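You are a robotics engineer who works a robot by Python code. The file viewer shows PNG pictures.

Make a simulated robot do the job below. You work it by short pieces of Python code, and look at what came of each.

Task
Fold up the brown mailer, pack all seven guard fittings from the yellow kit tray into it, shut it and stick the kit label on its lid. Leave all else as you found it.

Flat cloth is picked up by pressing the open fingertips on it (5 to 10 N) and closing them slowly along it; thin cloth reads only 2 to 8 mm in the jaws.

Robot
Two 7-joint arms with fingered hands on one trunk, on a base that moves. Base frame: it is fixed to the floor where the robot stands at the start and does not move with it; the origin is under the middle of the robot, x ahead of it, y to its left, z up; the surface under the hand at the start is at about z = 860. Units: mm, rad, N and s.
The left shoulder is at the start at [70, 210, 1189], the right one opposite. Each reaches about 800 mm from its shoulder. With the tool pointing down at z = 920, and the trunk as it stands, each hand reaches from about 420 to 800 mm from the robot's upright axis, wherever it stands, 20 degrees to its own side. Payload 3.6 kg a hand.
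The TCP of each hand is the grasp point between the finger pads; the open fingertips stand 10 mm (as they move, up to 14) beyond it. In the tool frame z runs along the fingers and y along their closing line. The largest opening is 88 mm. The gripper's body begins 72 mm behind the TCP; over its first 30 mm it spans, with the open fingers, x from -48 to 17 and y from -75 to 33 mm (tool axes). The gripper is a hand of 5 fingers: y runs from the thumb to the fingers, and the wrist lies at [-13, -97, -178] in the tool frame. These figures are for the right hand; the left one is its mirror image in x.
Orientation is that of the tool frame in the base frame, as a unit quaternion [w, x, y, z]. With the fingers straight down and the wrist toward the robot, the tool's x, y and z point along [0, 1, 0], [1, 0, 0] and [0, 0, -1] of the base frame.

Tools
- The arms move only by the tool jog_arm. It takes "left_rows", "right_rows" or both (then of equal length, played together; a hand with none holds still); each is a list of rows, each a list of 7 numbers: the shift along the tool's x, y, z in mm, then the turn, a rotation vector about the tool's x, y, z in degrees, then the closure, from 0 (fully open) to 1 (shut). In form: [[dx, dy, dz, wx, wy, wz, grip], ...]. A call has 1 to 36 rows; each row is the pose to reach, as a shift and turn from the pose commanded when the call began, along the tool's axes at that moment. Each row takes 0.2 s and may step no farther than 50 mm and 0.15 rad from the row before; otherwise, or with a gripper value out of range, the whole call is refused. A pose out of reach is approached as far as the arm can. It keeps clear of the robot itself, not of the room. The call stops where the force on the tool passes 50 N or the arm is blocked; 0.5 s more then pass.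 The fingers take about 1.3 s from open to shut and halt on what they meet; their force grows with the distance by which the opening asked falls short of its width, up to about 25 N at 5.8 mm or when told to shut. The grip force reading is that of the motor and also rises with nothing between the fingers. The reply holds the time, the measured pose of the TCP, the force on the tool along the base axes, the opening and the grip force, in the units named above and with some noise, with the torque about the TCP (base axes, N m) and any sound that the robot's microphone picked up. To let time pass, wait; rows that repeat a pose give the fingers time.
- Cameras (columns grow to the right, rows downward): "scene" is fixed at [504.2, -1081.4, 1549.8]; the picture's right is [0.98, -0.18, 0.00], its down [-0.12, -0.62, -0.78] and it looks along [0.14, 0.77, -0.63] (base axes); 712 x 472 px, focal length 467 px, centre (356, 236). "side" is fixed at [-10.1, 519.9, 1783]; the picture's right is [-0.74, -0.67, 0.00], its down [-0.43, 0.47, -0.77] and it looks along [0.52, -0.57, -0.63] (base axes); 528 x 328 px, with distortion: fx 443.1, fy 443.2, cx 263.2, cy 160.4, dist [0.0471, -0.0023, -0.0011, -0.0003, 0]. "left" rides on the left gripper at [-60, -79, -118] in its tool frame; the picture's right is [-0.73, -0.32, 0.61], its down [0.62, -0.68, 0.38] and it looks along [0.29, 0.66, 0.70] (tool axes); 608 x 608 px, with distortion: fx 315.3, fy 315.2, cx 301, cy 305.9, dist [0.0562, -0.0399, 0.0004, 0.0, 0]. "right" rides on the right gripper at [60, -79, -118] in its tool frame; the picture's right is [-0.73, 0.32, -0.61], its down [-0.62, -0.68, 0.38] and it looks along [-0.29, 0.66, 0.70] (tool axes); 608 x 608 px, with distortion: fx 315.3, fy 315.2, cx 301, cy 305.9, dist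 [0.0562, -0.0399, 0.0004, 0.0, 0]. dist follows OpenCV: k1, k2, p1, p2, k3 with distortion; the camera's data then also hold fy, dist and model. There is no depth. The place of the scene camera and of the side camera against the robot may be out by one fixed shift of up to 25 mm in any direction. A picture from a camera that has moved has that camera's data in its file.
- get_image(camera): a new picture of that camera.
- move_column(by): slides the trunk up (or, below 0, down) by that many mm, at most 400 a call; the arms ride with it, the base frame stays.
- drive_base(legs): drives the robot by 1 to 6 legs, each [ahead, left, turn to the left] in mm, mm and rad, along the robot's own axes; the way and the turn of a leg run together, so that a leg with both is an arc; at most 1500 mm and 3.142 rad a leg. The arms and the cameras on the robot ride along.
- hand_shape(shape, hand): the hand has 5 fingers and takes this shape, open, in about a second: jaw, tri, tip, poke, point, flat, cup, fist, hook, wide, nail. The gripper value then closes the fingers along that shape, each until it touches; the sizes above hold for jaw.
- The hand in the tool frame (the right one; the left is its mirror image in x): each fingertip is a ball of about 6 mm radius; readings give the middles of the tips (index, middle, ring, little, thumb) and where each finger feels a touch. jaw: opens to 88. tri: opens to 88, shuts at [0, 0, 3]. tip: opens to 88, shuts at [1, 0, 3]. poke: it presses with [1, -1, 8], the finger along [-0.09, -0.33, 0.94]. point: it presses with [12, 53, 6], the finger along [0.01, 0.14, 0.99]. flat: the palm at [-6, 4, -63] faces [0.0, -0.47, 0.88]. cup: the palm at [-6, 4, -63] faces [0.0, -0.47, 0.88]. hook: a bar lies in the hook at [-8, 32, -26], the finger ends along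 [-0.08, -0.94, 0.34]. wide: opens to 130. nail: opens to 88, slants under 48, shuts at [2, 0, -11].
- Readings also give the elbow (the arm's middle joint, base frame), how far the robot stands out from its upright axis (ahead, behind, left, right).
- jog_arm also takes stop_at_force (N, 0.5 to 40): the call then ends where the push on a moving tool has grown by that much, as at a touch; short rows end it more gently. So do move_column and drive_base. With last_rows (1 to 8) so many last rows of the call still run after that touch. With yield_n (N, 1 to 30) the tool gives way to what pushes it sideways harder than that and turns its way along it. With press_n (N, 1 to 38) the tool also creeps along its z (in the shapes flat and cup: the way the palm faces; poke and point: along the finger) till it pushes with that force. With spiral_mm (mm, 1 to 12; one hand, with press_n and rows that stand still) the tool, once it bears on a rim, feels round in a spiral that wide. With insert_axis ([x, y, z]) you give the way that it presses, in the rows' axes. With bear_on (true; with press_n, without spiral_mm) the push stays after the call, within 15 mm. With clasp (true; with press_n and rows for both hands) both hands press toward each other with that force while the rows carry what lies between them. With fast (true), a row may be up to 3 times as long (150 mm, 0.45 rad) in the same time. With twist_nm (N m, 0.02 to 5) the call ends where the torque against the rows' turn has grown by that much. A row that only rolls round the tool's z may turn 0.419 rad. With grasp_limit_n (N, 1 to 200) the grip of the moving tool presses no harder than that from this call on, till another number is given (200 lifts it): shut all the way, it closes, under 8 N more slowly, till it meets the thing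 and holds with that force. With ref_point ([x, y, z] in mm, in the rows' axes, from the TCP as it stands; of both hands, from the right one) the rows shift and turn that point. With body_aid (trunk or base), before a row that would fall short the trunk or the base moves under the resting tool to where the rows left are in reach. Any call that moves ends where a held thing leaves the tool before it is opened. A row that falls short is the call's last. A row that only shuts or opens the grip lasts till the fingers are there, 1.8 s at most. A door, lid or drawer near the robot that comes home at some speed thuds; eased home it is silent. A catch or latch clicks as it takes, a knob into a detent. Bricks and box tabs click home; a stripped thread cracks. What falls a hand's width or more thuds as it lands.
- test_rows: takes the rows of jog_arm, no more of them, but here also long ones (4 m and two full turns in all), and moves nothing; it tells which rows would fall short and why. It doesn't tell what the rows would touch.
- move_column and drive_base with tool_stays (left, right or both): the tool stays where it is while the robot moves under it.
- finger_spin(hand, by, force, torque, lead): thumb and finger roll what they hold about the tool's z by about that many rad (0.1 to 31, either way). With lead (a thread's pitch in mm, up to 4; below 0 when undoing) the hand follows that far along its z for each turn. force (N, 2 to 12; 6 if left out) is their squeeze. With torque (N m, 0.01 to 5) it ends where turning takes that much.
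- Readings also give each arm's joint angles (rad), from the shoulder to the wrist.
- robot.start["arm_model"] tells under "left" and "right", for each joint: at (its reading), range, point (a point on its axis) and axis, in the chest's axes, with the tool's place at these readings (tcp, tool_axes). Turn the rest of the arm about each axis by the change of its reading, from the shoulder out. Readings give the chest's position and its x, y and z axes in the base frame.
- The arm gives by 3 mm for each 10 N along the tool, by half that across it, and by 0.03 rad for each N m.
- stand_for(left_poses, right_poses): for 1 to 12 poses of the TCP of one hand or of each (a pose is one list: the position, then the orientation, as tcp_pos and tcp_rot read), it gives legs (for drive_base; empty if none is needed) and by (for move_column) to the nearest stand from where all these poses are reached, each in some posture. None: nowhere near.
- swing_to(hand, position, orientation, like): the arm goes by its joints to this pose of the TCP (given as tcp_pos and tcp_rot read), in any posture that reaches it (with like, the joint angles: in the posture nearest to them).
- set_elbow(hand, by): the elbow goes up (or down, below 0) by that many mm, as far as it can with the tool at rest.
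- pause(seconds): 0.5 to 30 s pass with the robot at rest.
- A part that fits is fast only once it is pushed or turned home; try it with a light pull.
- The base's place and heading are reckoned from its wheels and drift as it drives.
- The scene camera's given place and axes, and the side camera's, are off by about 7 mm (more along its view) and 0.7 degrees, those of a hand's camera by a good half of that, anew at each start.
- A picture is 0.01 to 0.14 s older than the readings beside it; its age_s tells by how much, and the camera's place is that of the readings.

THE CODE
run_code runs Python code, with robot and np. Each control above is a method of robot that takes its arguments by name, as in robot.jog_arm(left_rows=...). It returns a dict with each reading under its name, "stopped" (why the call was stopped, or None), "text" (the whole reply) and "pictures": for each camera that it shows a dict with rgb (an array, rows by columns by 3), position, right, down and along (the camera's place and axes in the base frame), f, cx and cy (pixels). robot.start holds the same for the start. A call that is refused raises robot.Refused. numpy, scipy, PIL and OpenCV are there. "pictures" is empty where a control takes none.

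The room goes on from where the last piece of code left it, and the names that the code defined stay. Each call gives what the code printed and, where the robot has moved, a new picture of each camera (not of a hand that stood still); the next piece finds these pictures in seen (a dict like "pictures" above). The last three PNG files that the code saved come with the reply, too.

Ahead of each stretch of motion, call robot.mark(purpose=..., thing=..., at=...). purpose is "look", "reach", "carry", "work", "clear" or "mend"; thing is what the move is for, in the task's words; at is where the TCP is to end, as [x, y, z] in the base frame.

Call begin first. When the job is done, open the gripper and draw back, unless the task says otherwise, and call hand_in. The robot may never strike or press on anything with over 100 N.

Request:
begin()

```text
The code runs in /workdir/runs/start0.
time_s: 0.0
left_tcp_pos: [558.8, 162.7, 1138.2]
left_tcp_rot: [-0.001, 0.706, 0.708, -0.001]
left_contact_force: [-0.4, 0.1, -1.0]
left_torque: [0.02, 0.03, -0.02]
left_width: 87.9
left_grasp_force: 0.1
left_shape: jaw
left_fingertips: [[-4.8, 48.6, 2.3], [8.7, 49.7, 3.2], [22.8, 50.7, 0.0], [35.2, 47.8, -15.2], [-0.3, -49.0, 0.5]]
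left_joint angles: [1.876, 0.799, -1.555, 1.829, 1.279, -1.412, 1.052]
left_elbow: [292.5, 409.1, 1259.6]
right_tcp_pos: [498.1, -274.8, 1121.3]
right_tcp_rot: [0.0, 0.707, 0.707, -0.001]
right_contact_force: [-0.6, -0.6, -0.2]
right_torque: [0.0, 0.0, -0.01]
right_width: 87.8
right_grasp_force: 0.2
right_shape: jaw
right_fingertips: [[5.1, 48.8, 2.6], [-8.4, 49.7, 2.4], [-22.8, 50.6, -0.3], [-35.5, 47.9, -15.8], [-0.3, -49.8, 1.3]]
right_joint angles: [-0.356, 2.206, 0.452, 2.075, 1.576, -0.86, 0.949]
right_elbow: [161.6, -448.0, 1360.0]
trunk travel left (down, up): [-725.0, 215.0]
robot x, y, heading: [-3.4, -0.7, -0.004]
stands out: [623.0, 267.0, 474.0, 529.0]
chest position: [3.7, -0.6, 1190.1]
chest axes: [[1.0, 0.0, -0.0026], [0.0, 1.0, 0.0003], [0.0026, -0.0003, 1.0]]
at 0 s; pictures: scene, right, left, side
```

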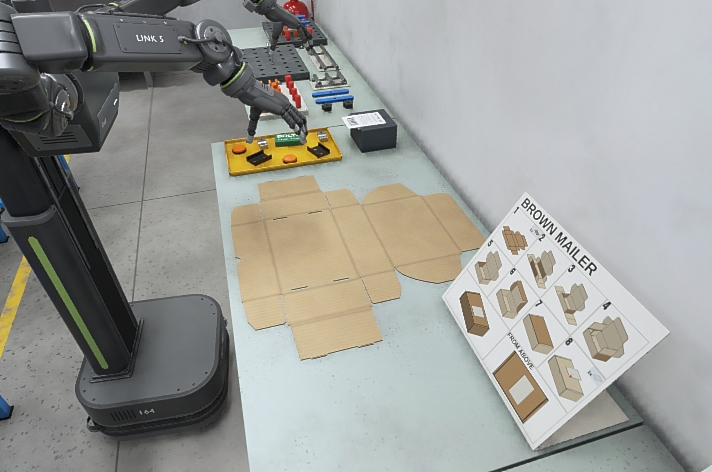

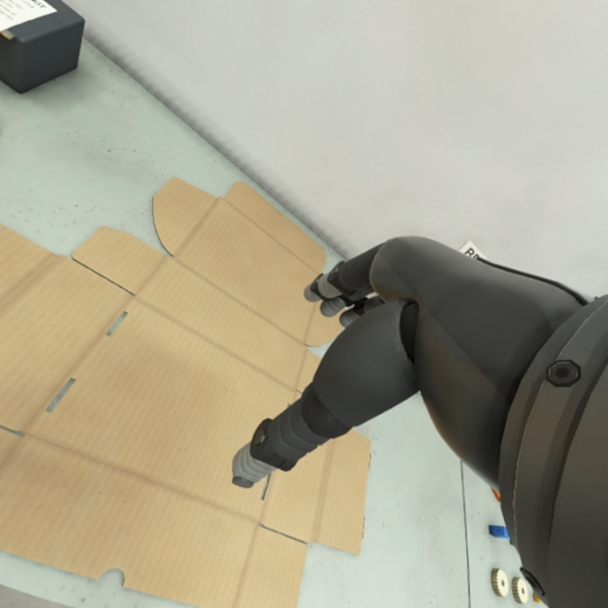

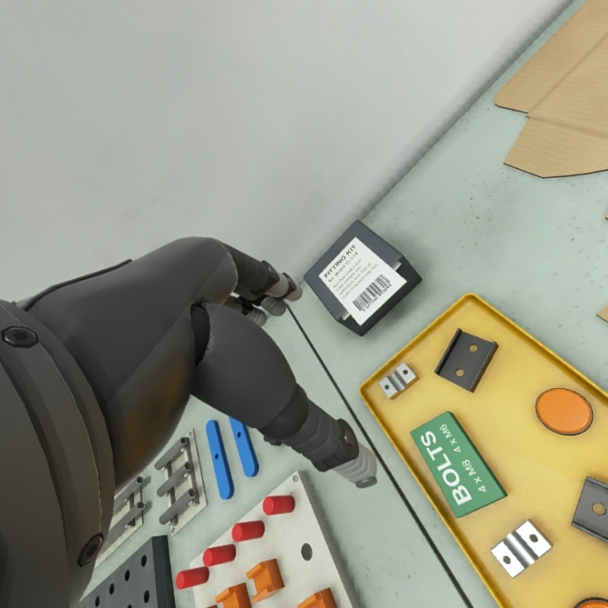

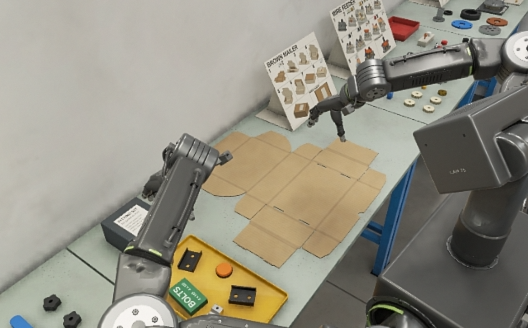

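```python
import cv2, os
from PIL import Image
S=robot.start
print(S.keys())
P0=S['pictures']
for k,v in P0.items():
    print(k,{a:(np.round(b,4).tolist() if a!='rgb' and not isinstance(b,str) else None) for a,b in v.items()})
print(S['arm_model'])
def crop(img,x0,y0,x1,y1,s,name):
    c=img[y0:y1,x0:x1]
    c=cv2.resize(c,None,fx=s,fy=s,interpolation=cv2.INTER_CUBIC)
    Image.fromarray(c).save(name)
crop(P0['scene']['rgb'],430,180,680,460,4,'card.png')
crop(P0['scene']['rgb'],210,160,500,370,4,'blank.png')
crop(P0['scene']['rgb'],210,90,410,190,6,'tray.png')
```

```text
dict_keys(['stopped', 'text', 'time_s', 'left_tcp_pos', 'left_tcp_rot', 'left_contact_force', 'left_torque', 'left_width', 'left_grasp_force', 'left_shape', 'left_fingertips', 'left_joint angles', 'left_elbow', 'right_tcp_pos', 'right_tcp_rot', 'right_contact_force', 'right_torque', 'right_width', 'right_grasp_force', 'right_shape', 'right_fingertips', 'right_joint angles', 'right_elbow', 'trunk travel left (down, up)', 'robot x, y, heading', 'stands out', 'chest position', 'chest axes', 'pictures', 'arm_model'])
scene {'position': [504.2, -1081.4, 1549.8], 'right': [0.9828, -0.1844, 0.0], 'down': [-0.1154, -0.6153, -0.7798], 'along': [0.1438, 0.7665, -0.626], 'f': 466.6, 'cx': 356.0, 'cy': 236.0, 'age_s': 0.026, 'rgb': None}
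right {'position': [417.4, -214.7, 1238.8], 'right': [0.3225, -0.7254, 0.6082], 'down': [-0.6825, -0.6234, -0.3816], 'along': [0.656, -0.292, -0.6961], 'f': 315.3, 'cx': 301.0, 'cy': 305.9, 'fy': 315.2, 'dist': [0.0562, -0.0399, 0.0004, 0.0, 0.0], 'model': None, 'age_s': 0.029, 'rgb': None}
left {'position': [481.2, 101.5, 1255.3], 'right': [-0.3231, -0.7263, -0.6068], 'down': [-0.6822, 0.6231, -0.3826], 'along': [0.6559, 0.2904, -0.6967], 'f': 315.3, 'cx': 301.0, 'cy': 305.9, 'fy': 315.2, 'dist': [0.0562, -0.0399, 0.0004, 0.0, 0.0], 'model': None, 'age_s': 0.026, 'rgb': None}
side {'position': [-10.1, 519.9, 1783.0], 'right': [-0.7395, -0.6731, 0.0], 'down': [-0.4256, 0.4676, -0.7747], 'along': [0.5215, -0.5729, -0.6323], 'f': 443.1, 'cx': 263.2, 'cy': 160.4, 'fy': 443.2, 'dist': [0.0471, -0.0023, -0.0011, -0.0003, 0.0], 'model': None, 'age_s': 0.025, 'rgb': None}
{'left': {'at': [1.87553, 0.79919, -1.55439, 1.82963, 1.27915, -1.41284, 1.05278], 'range': [[-1.15192, 2.96706], [-0.40143, 2.56563], [-2.56563, 2.56563], [0.03491, 2.51327], [-2.86234, 2.86234], [-1.41372, 1.41372], [-3.00197, 3.00197]], 'point': [[66.9, 142.8, 0.3], [66.9, 210.7, 0.3], [128.0, 276.7, 19.7], [290.5, 410.3, 71.7], [359.5, 345.4, 95.3], [455.6, 175.6, 129.1], [488.9, 175.6, 85.3]], 'axis': [[0.0, -1.0, 0.0003], [-0.3026, 0.0003, 0.9531], [-0.6646, -0.7168, -0.2108], [0.3137, -0.0117, -0.9494], [-0.4854, 0.8574, -0.1709], [-0.6914, -0.4961, -0.5252], [-0.6048, -0.0001, 0.7963]], 'slides': [False, False, False, False, False, False, False], 'tcp': [553.2, 163.0, -48.3], 'tool_axes': [[-0.0009, 1.0, -0.0006], [1.0, 0.0009, 0.0038], [0.0038, -0.0006, -1.0]]}, 'right': {'at': [-0.35657, 2.20662, 0.45274, 2.07502, 1.57568, -0.85975, 0.94998], 'range': [[-1.15192, 2.96706], [-0.40143, 2.56563], [-2.56563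, 2.56563], [0.03491, 2.51327], [-2.86234, 2.86234], [-1.41372, 1.41372], [-3.00197, 3.00197]], 'point': [[66.9, -142.0, 0.4], [66.9, -209.9, 0.4], [85.8, -283.9, 51.7], [158.1, -449.1, 171.9], [246.5, -408.5, 162.8], [394.2, -286.5, 112.6], [427.5, -286.6, 68.8]], 'axis': [[0.0, -1.0, 0.0003], [-0.938, 0.0001, 0.3467], [0.2059, -0.8044, 0.5573], [-0.1595, 0.5343, 0.8301], [0.7459, 0.6161, -0.2532], [0.6474, -0.5815, 0.4927], [0.6052, -0.0006, -0.7961]], 'slides': [False, False, False, False, False, False, False], 'tcp': [491.8, -274.1, -64.8], 'tool_axes': [[0.0002, 1.0, -0.0006], [1.0, -0.0002, 0.0043], [0.0043, -0.0006, -1.0]]}}
at 0 s; pictures: card.png, blank.png, tray.png
```

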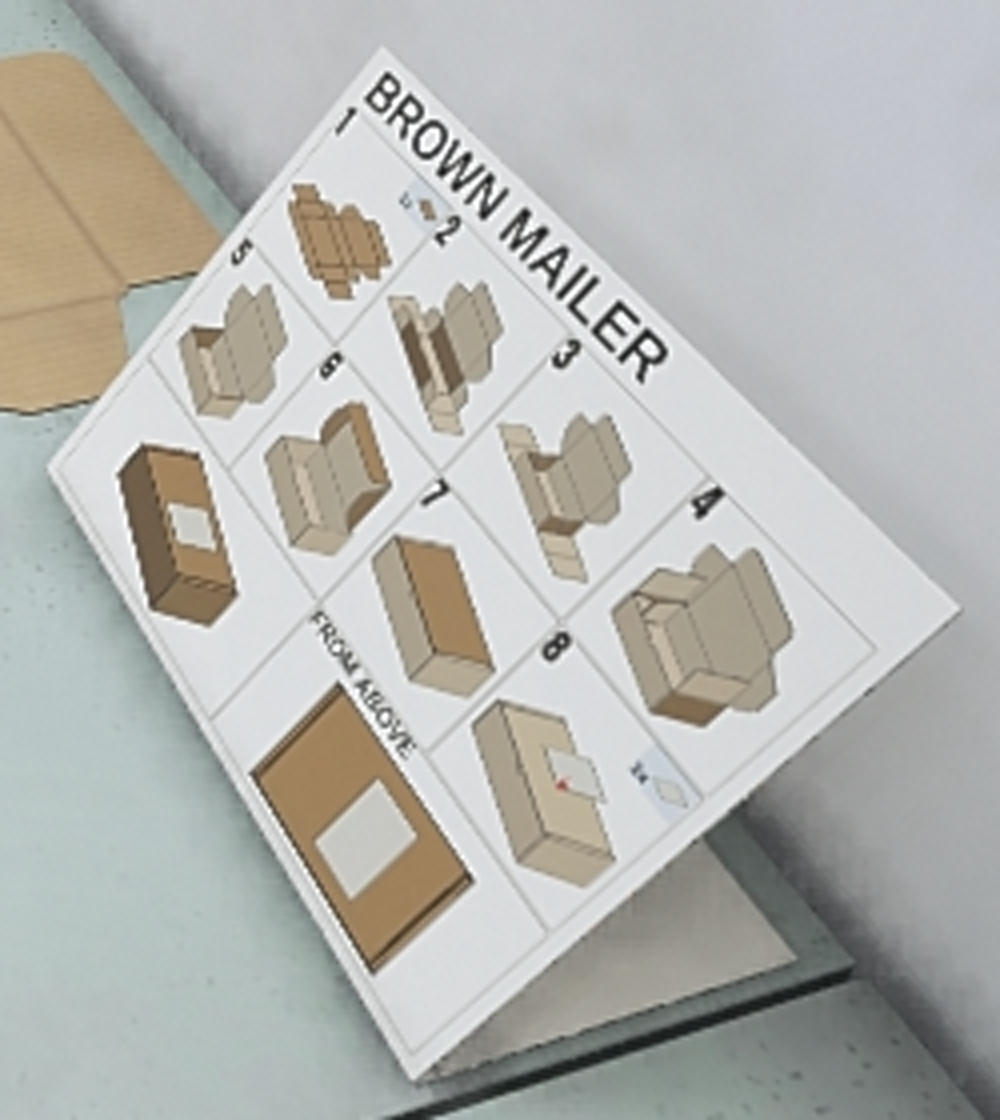

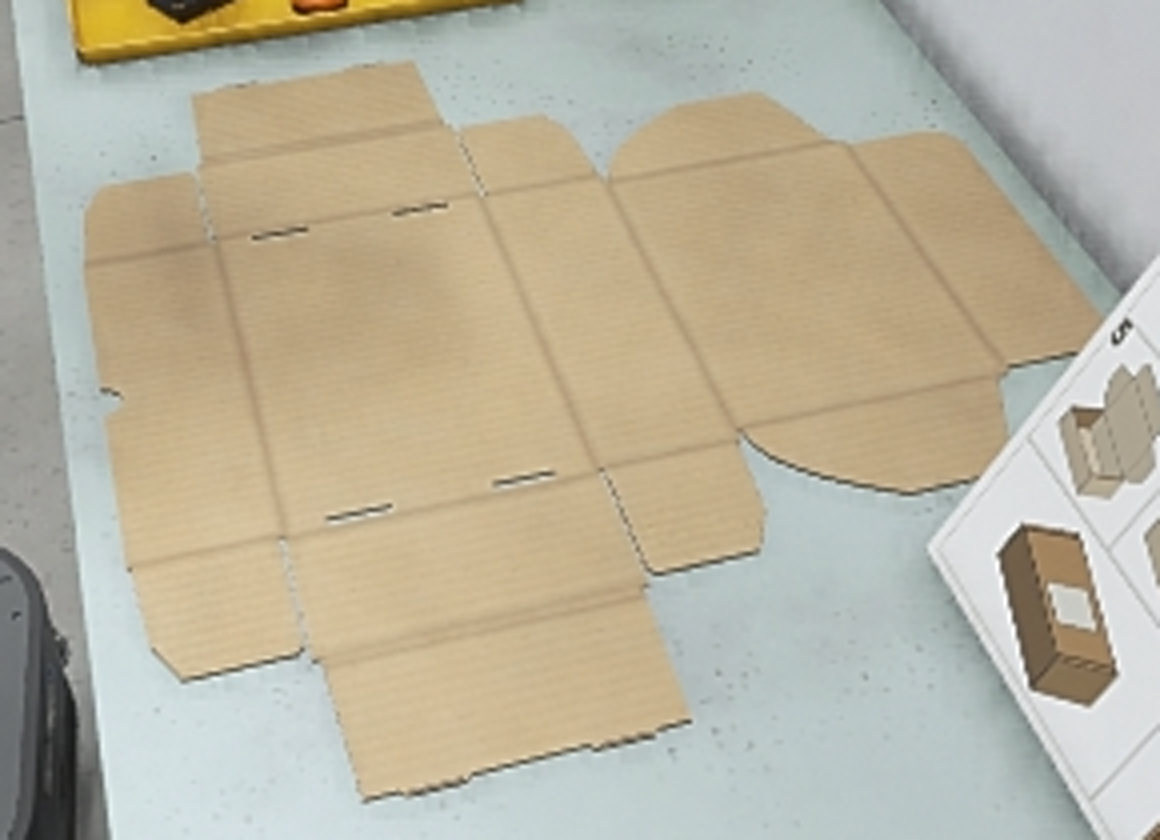

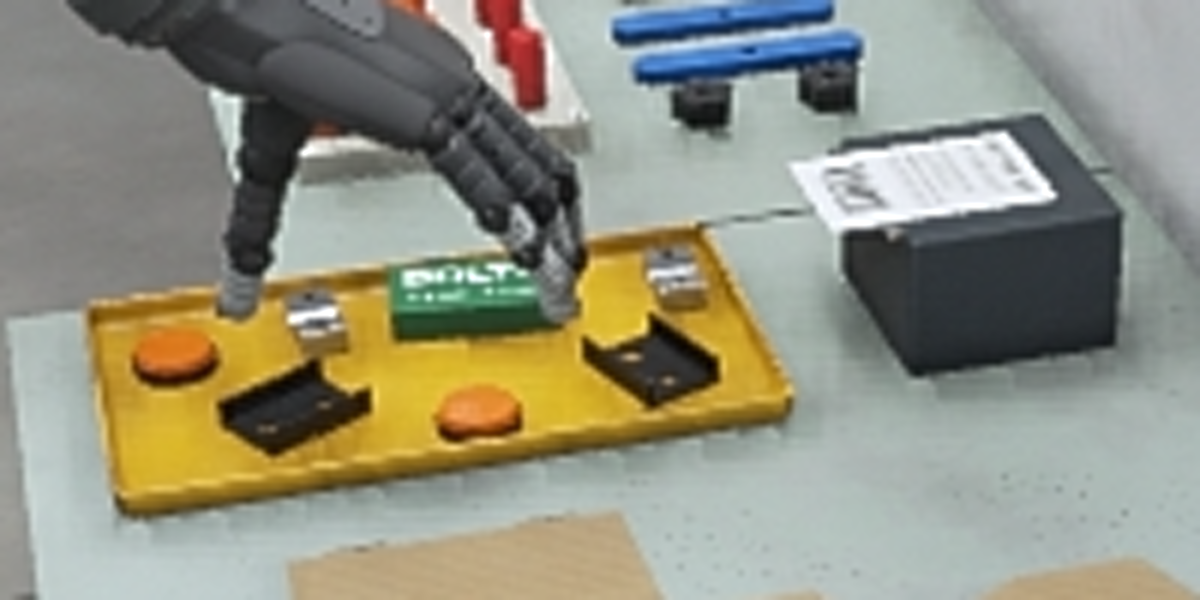

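```python
def camK(c):
    K=np.array([[c['f'],0,c['cx']],[0,c.get('fy',c['f']),c['cy']],[0,0,1.]])
    d=np.array(c.get('dist',[0,0,0,0,0]),float)
    R=np.array([c['right'],c['down'],c['along']],float)
    return K,d,R,np.array(c['position'],float)
def proj(c,P):
    K,d,R,t=camK(c)
    P=np.asarray(P,float); sh=P.shape[:-1]
    Q=(P.reshape(-1,3)-t)@R.T
    z=np.maximum(Q[:,2],1e-3)
    x=Q[:,0]/z;y=Q[:,1]/z
    r2=x*x+y*y
    r2c=np.minimum(r2,2.2)
    k=1+d[0]*r2c+d[1]*r2c**2+d[4]*r2c**3
    xd=x*k+2*d[2]*x*y+d[3]*(r2+2*x*x); yd=y*k+d[2]*(r2+2*y*y)+2*d[3]*x*y
    return np.stack([K[0,0]*xd+K[0,2],K[1,1]*yd+K[1,2]],-1).reshape(sh+(2,))
def ray(c,uv):
    K,d,R,t=camK(c)
    n=cv2.undistortPointsIter(np.array(uv,float).reshape(-1,1,2),K,d,None,None,(3,50,1e-9)).reshape(-1,2)
    v=np.c_[n,np.ones(len(n))]@R
    return t,v/np.linalg.norm(v,axis=1)[:,None]
def bp(c,uv,z):
    t,v=ray(c,uv)
    return np.squeeze(t+v*((z-t[2])/v[:,2])[:,None])
def tri(obs):
    A=np.zeros((3,3));b=np.zeros(3);L=[]
    for c,uv in obs:
        t,v=ray(c,uv);v=v[0];M=np.eye(3)-np.outer(v,v);A+=M;b+=M@t;L.append((M,t))
    p=np.linalg.solve(A,b)
    return p,[round(float(np.linalg.norm(M@(p-t))),1) for M,t in L]
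def ortho(c,x0,x1,y0,y1,z,s=2,grid=50,name=None,img=None):
    # up = +x, left = +y
    xs=x1-(np.arange(int((x1-x0)*s)))/s; ys=y1-(np.arange(int((y1-y0)*s)))/s
    X,Y=np.meshgrid(xs,ys,indexing='ij')
    uv=proj(c,np.stack([X,Y,np.full_like(X,z)],-1)).astype(np.float32)
    im=cv2.remap(c['rgb'] if img is None else img,uv[...,0],uv[...,1],cv2.INTER_CUBIC)
    if grid:
        for x in range(int(np.ceil(x0/grid))*grid,int(x1)+1,grid):
            r=int((x1-x)*s); 
            cv2.putText(im,str(x),(2,r-2),0,0.4,(255,0,0),1)
            for y in range(int(np.ceil(y0/grid))*grid,int(y1)+1,grid):
                cv2.drawMarker(im,(int((y1-y)*s),r),(0,0,255),cv2.MARKER_CROSS,7,1)
        for y in range(int(np.ceil(y0/grid))*grid,int(y1)+1,grid):
            cv2.putText(im,str(y),(int((y1-y)*s)+2,12),0,0.4,(255,0,0),1)
    if name: Image.fromarray(im).save(name)
    return im
def avgimg(cam,n=6):
    ims=[];
    for i in range(n):
        r=robot.get_image(camera=cam); c=r['pictures'][cam]; ims.append(c['rgb'].astype(float))
    c=dict(c); c['rgb']=np.clip(np.mean(ims,0),0,255).astype(np.uint8); return c
C0={k:avgimg(k,5) for k in ['scene','side','left','right']}
src=np.float32([[430+382/4,180+45/4],[430+962/4,180+608/4],[430+415/4,180+1080/4],[430+48/4,180+468/4]])-0.4
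H=cv2.getPerspectiveTransform(src,np.float32([[0,0],[1200,0],[1200,1000],[0,1000]]))
Image.fromarray(cv2.warpPerspective(C0['scene']['rgb'],H,(1200,1000),flags=cv2.INTER_LANCZOS4)).save('card.png')
ortho(C0['scene'],350,950,-550,350,860,1.5,name='o_scene.png')
ortho(C0['right'],350,950,-550,350,860,1.5,name='o_right.png');
```

```text
at 0 s; pictures: card.png, o_scene.png, o_right.png
```

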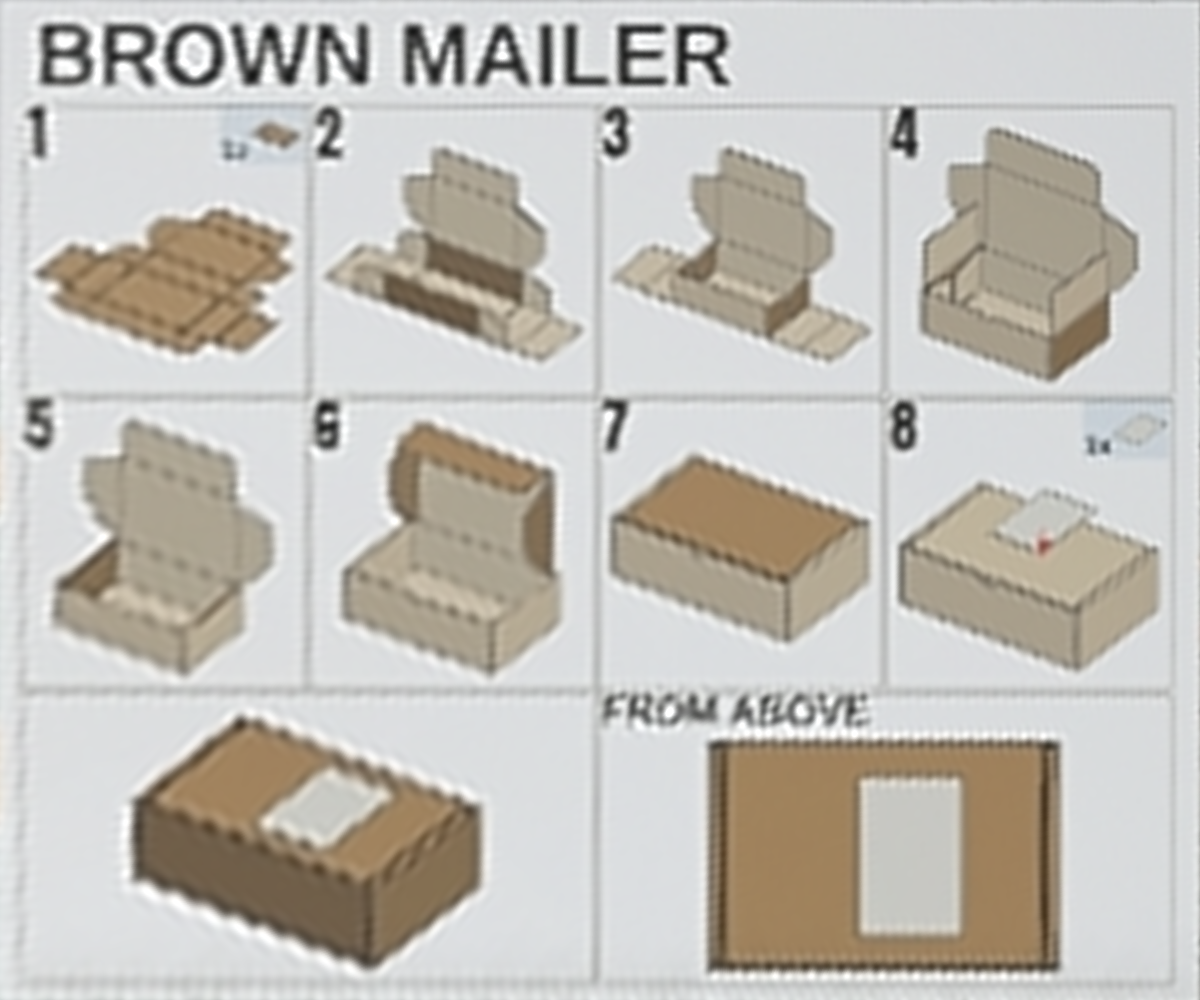

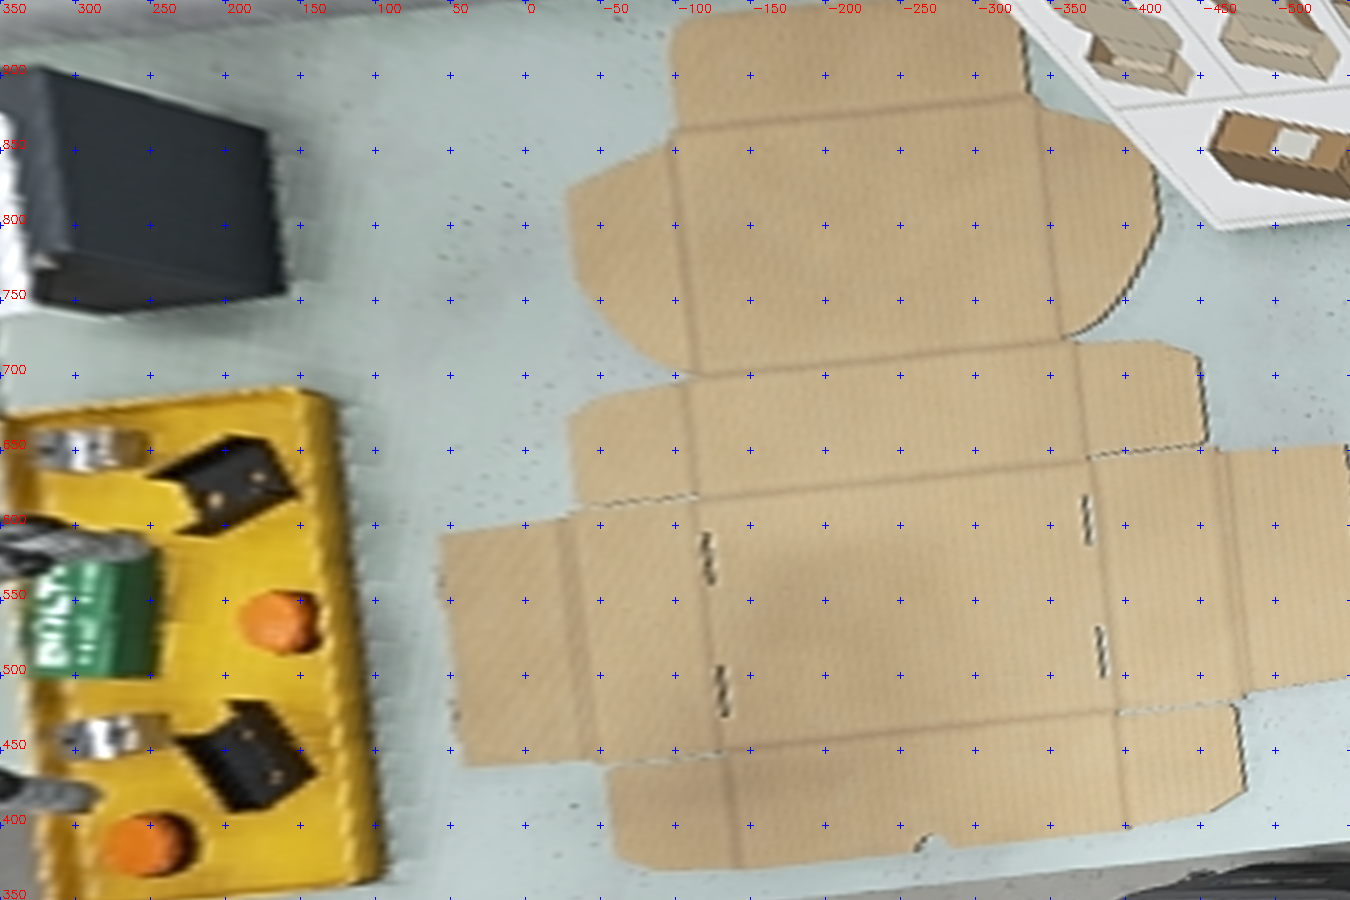

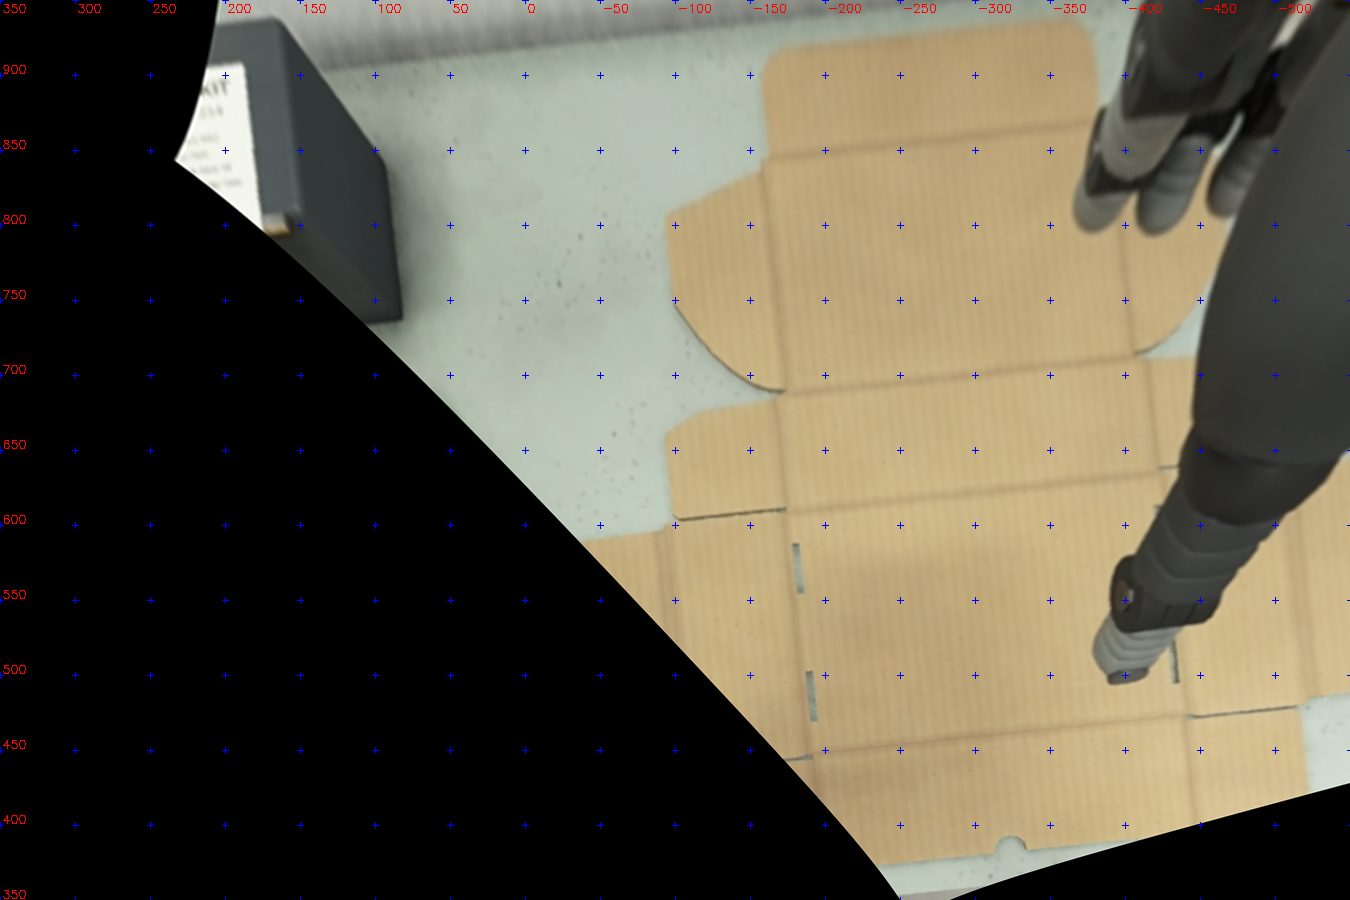

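```python
ortho(C0['side'],300,950,-650,350,860,1.4,name='o_side.png')
ortho(C0['left'],300,950,-450,450,860,1.5,name='o_left.png')
crop(C0['side']['rgb'],90,10,420,328,4,'side.png')
```

```text
at 0 s; pictures: o_side.png, o_left.png, side.png
```

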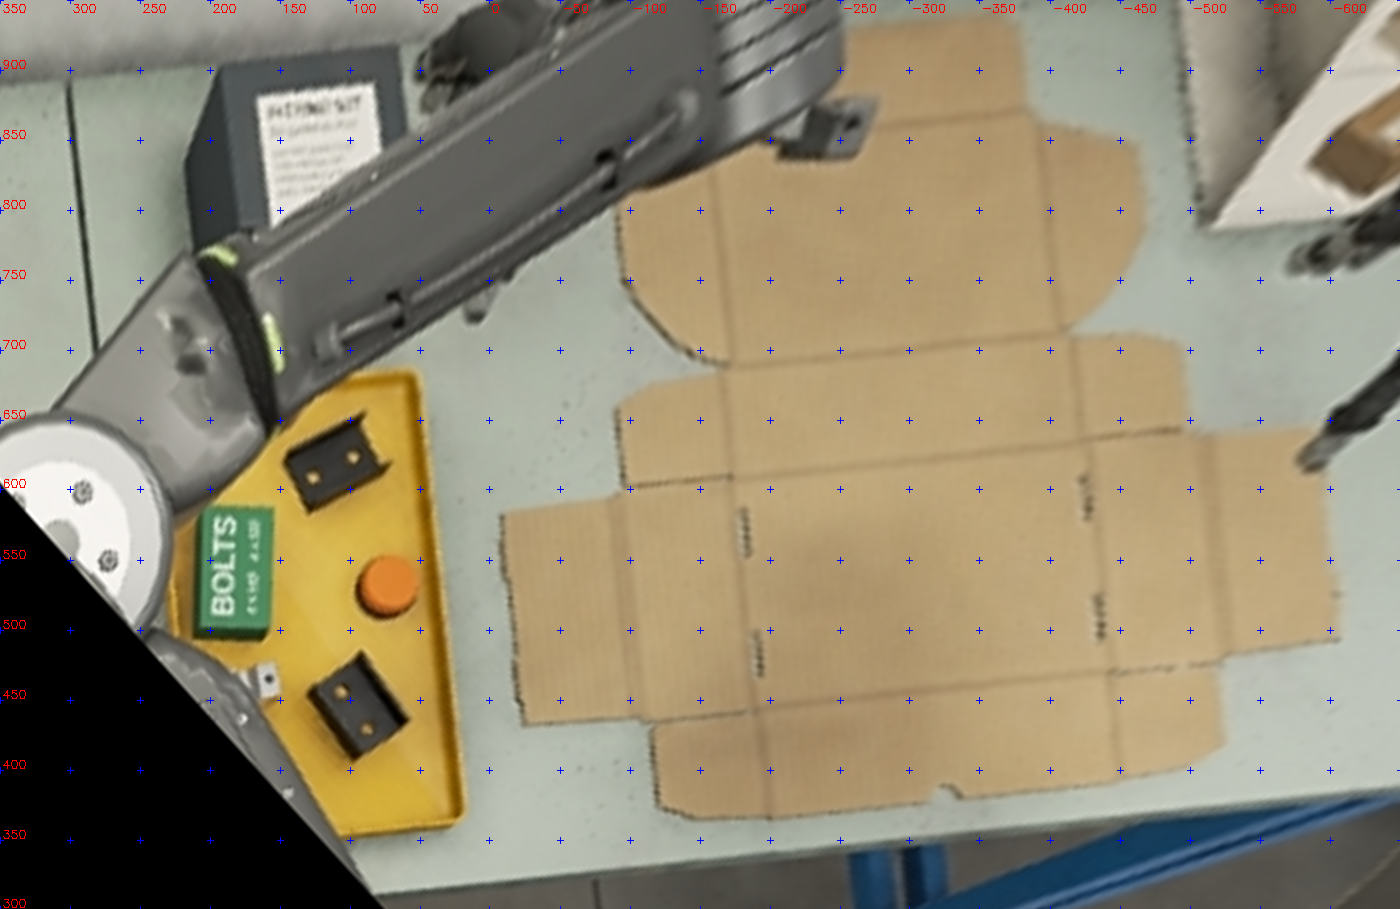

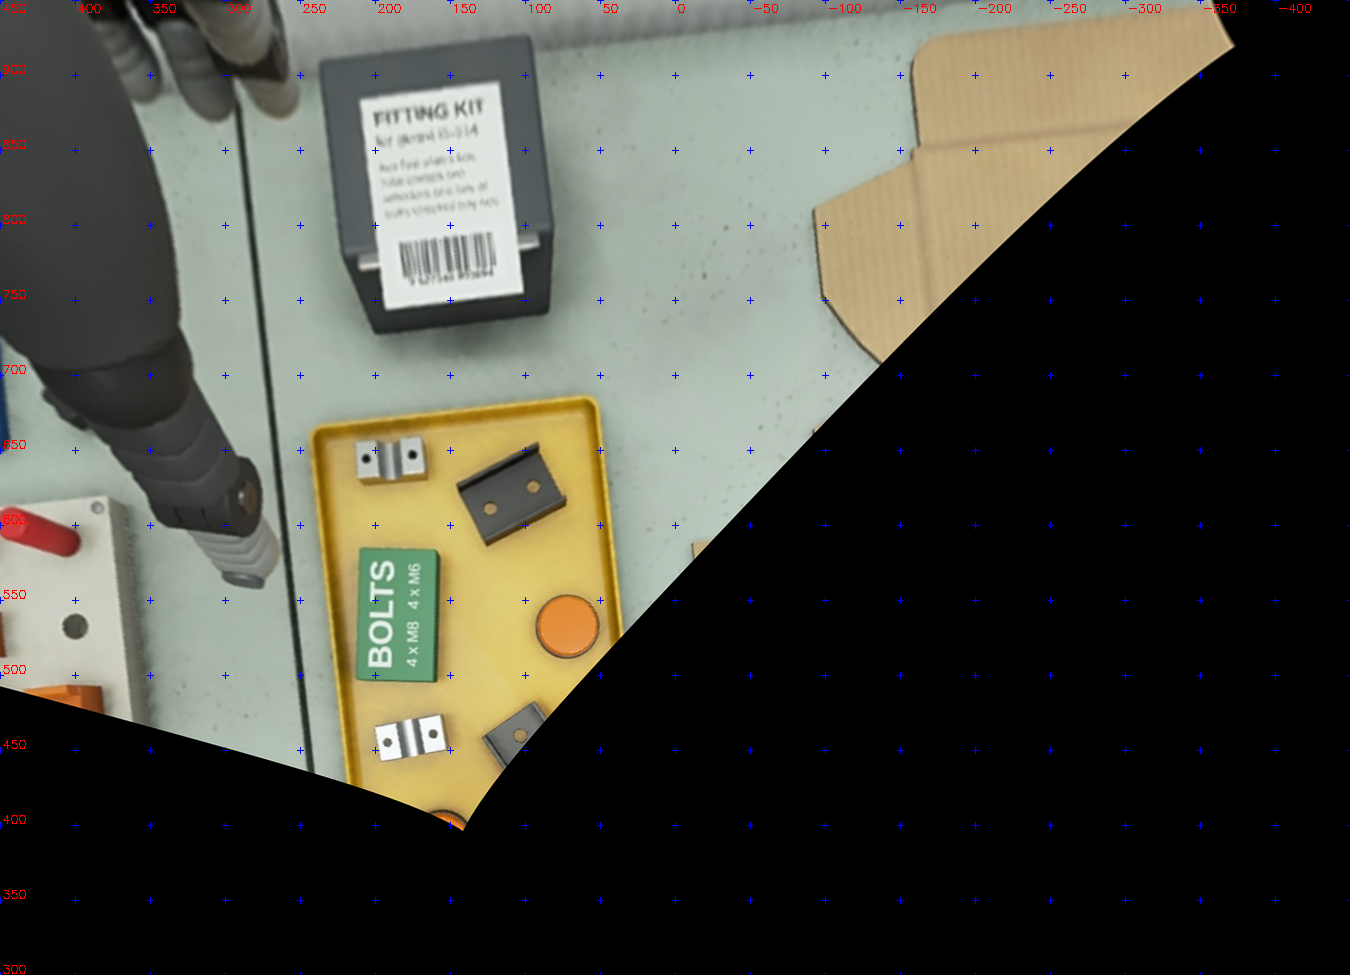

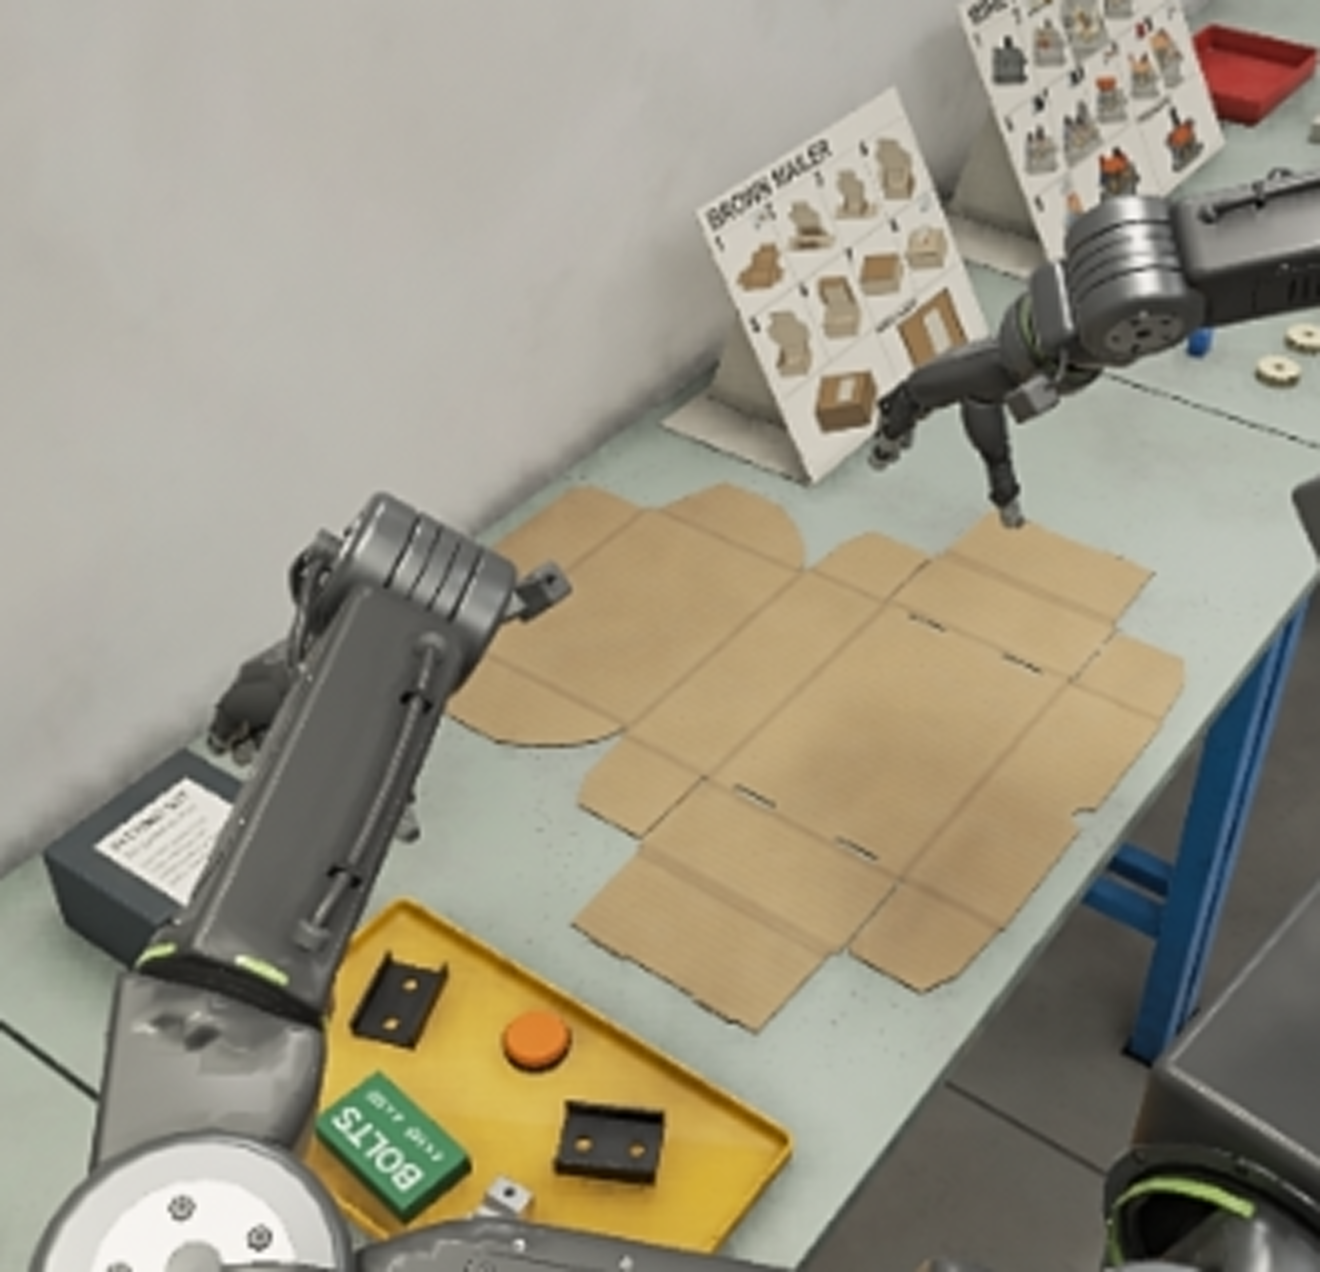

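```python
from scipy.spatial.transform import Rotation as Rot, Slerp
BOX=dict(o=np.array([540.5,-308.5,860.]),a=np.radians(6.0))
def RB(): return Rot.from_euler('z',BOX['a']).as_matrix()
def b2w(p): return np.asarray(p,float)@RB().T+BOX['o']
def w2b(p): return (np.asarray(p,float)-BOX['o'])@RB()
def orthob(c,u0,u1,v0,v1,h=0,s=2,grid=50,name=None,enh=False):
    us=u1-(np.arange(int((u1-u0)*s)))/s; vs=v1-(np.arange(int((v1-v0)*s)))/s
    U,V=np.meshgrid(us,vs,indexing='ij')
    uv=proj(c,b2w(np.stack([U,V,np.full_like(U,h)],-1))).astype(np.float32)
    im=cv2.remap(c['rgb'],uv[...,0],uv[...,1],cv2.INTER_CUBIC)
    if enh:
        f=im.astype(float); bl=cv2.GaussianBlur(f,(0,0),6*s); im=np.clip(bl+(f-bl)*2.5,0,255).astype(np.uint8)
    if grid:
        for x in range(int(np.ceil(u0/grid))*grid,int(u1)+1,grid):
            r=int((u1-x)*s); cv2.putText(im,str(x),(2,r-2),0,0.4,(255,0,0),1)
            for y in range(int(np.ceil(v0/grid))*grid,int(v1)+1,grid):
                cv2.drawMarker(im,(int((v1-y)*s),r),(0,0,255),cv2.MARKER_CROSS,7,1)
        for y in range(int(np.ceil(v0/grid))*grid,int(v1)+1,grid):
            cv2.putText(im,str(y),(int((v1-y)*s)+2,12),0,0.4,(255,0,0),1)
    if name: Image.fromarray(im).save(name)
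    return im
orthob(C0['right'],-200,430,-320,320,3,2,name='a.png',enh=True)
orthob(C0['side'],-200,430,-320,320,3,2,name='b.png',enh=True);
```

```text
at 0 s; pictures: a.png, b.png
```

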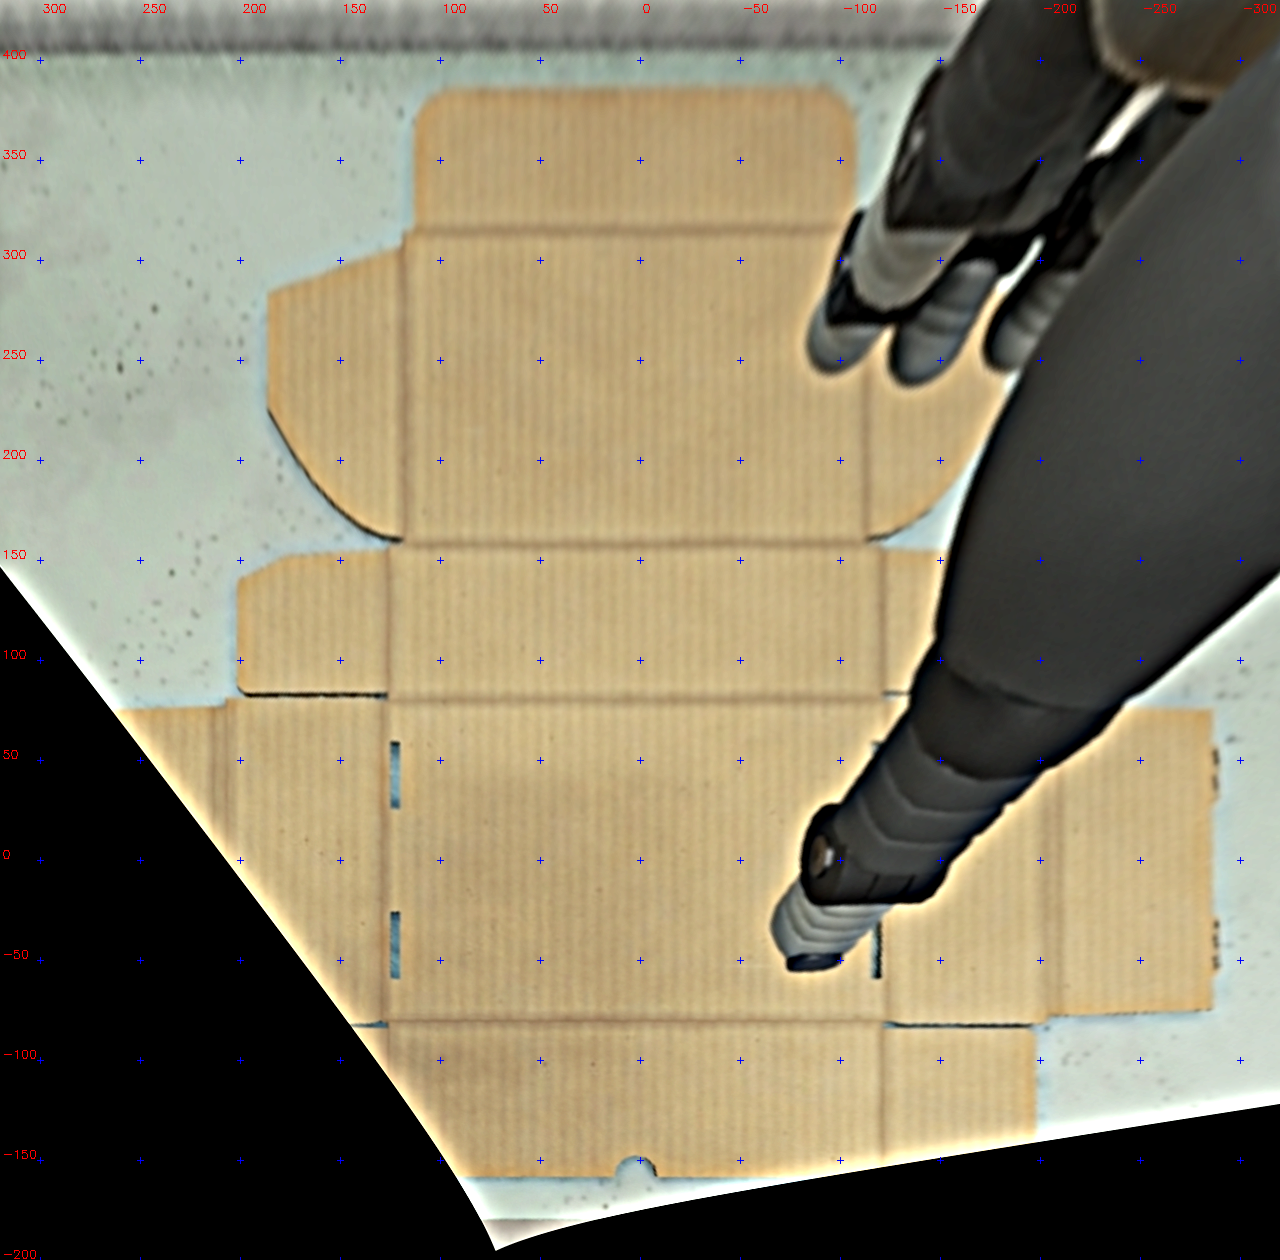

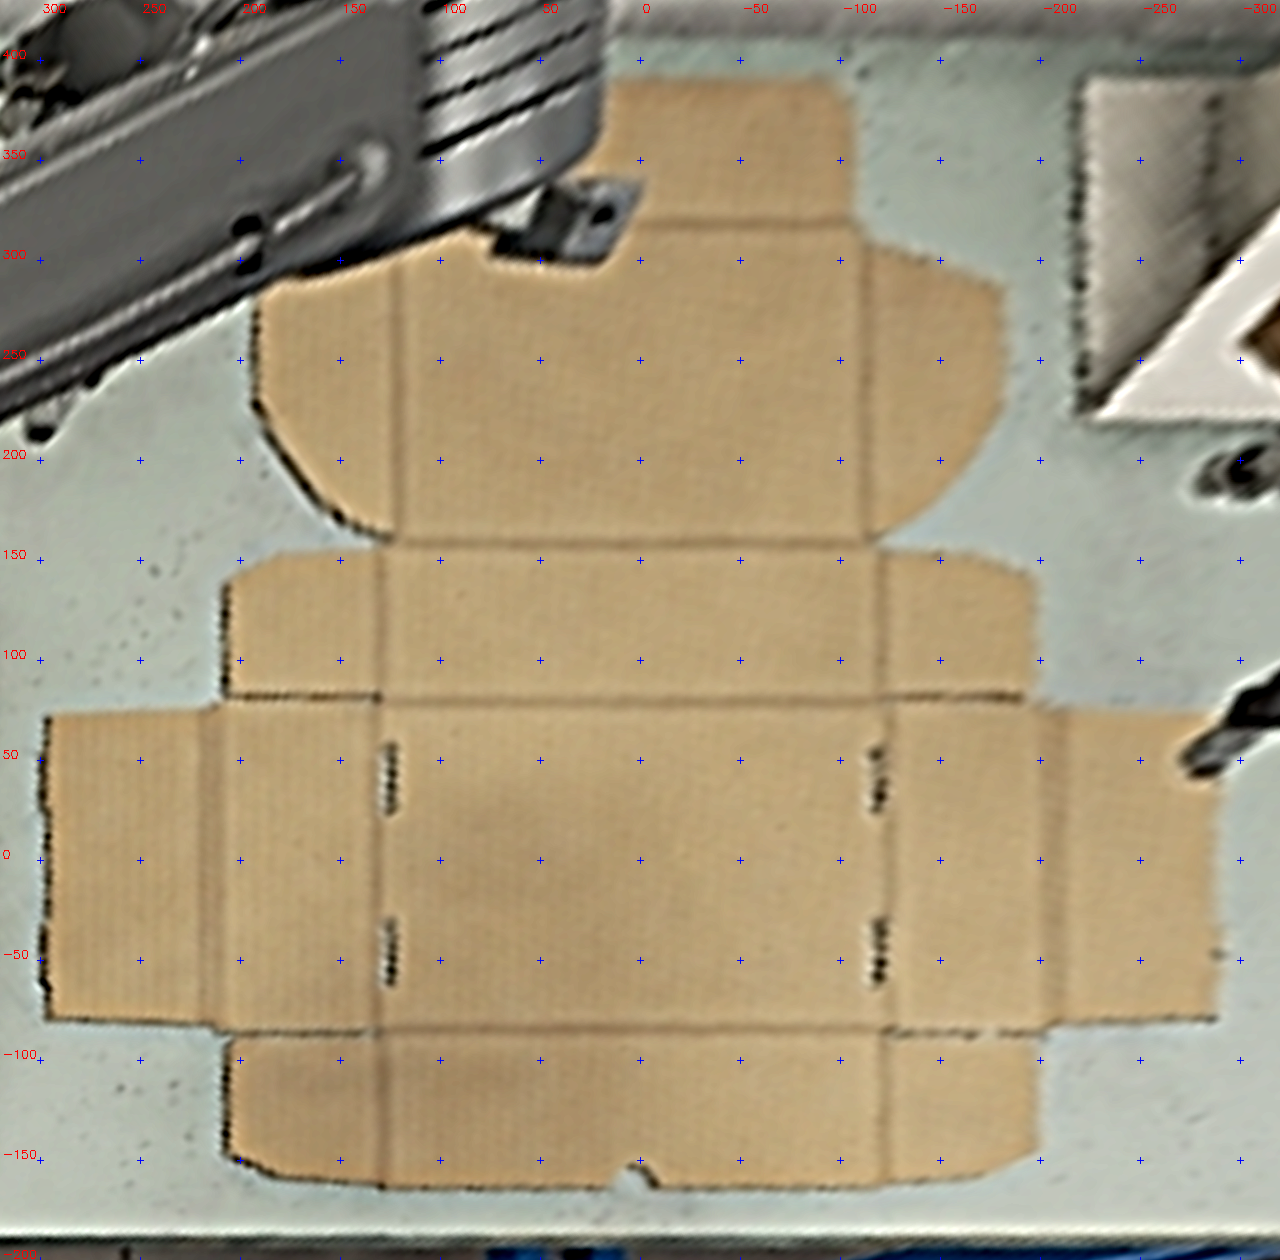

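```python
BOX['o']=b2w([0,2,0])
crop(C0['right']['rgb'],210,390,330,510,8,'a.png')
crop(C0['right']['rgb'],290,220,430,360,7,'b.png')
crop(C0['scene']['rgb'],150,0,350,160,6,'c.png')
print(BOX)
```

```text
{'o': array([ 540.29094307, -306.51095621,  860.        ]), 'a': np.float64(0.10471975511965978)}
at 0 s; pictures: a.png, b.png, c.png
```

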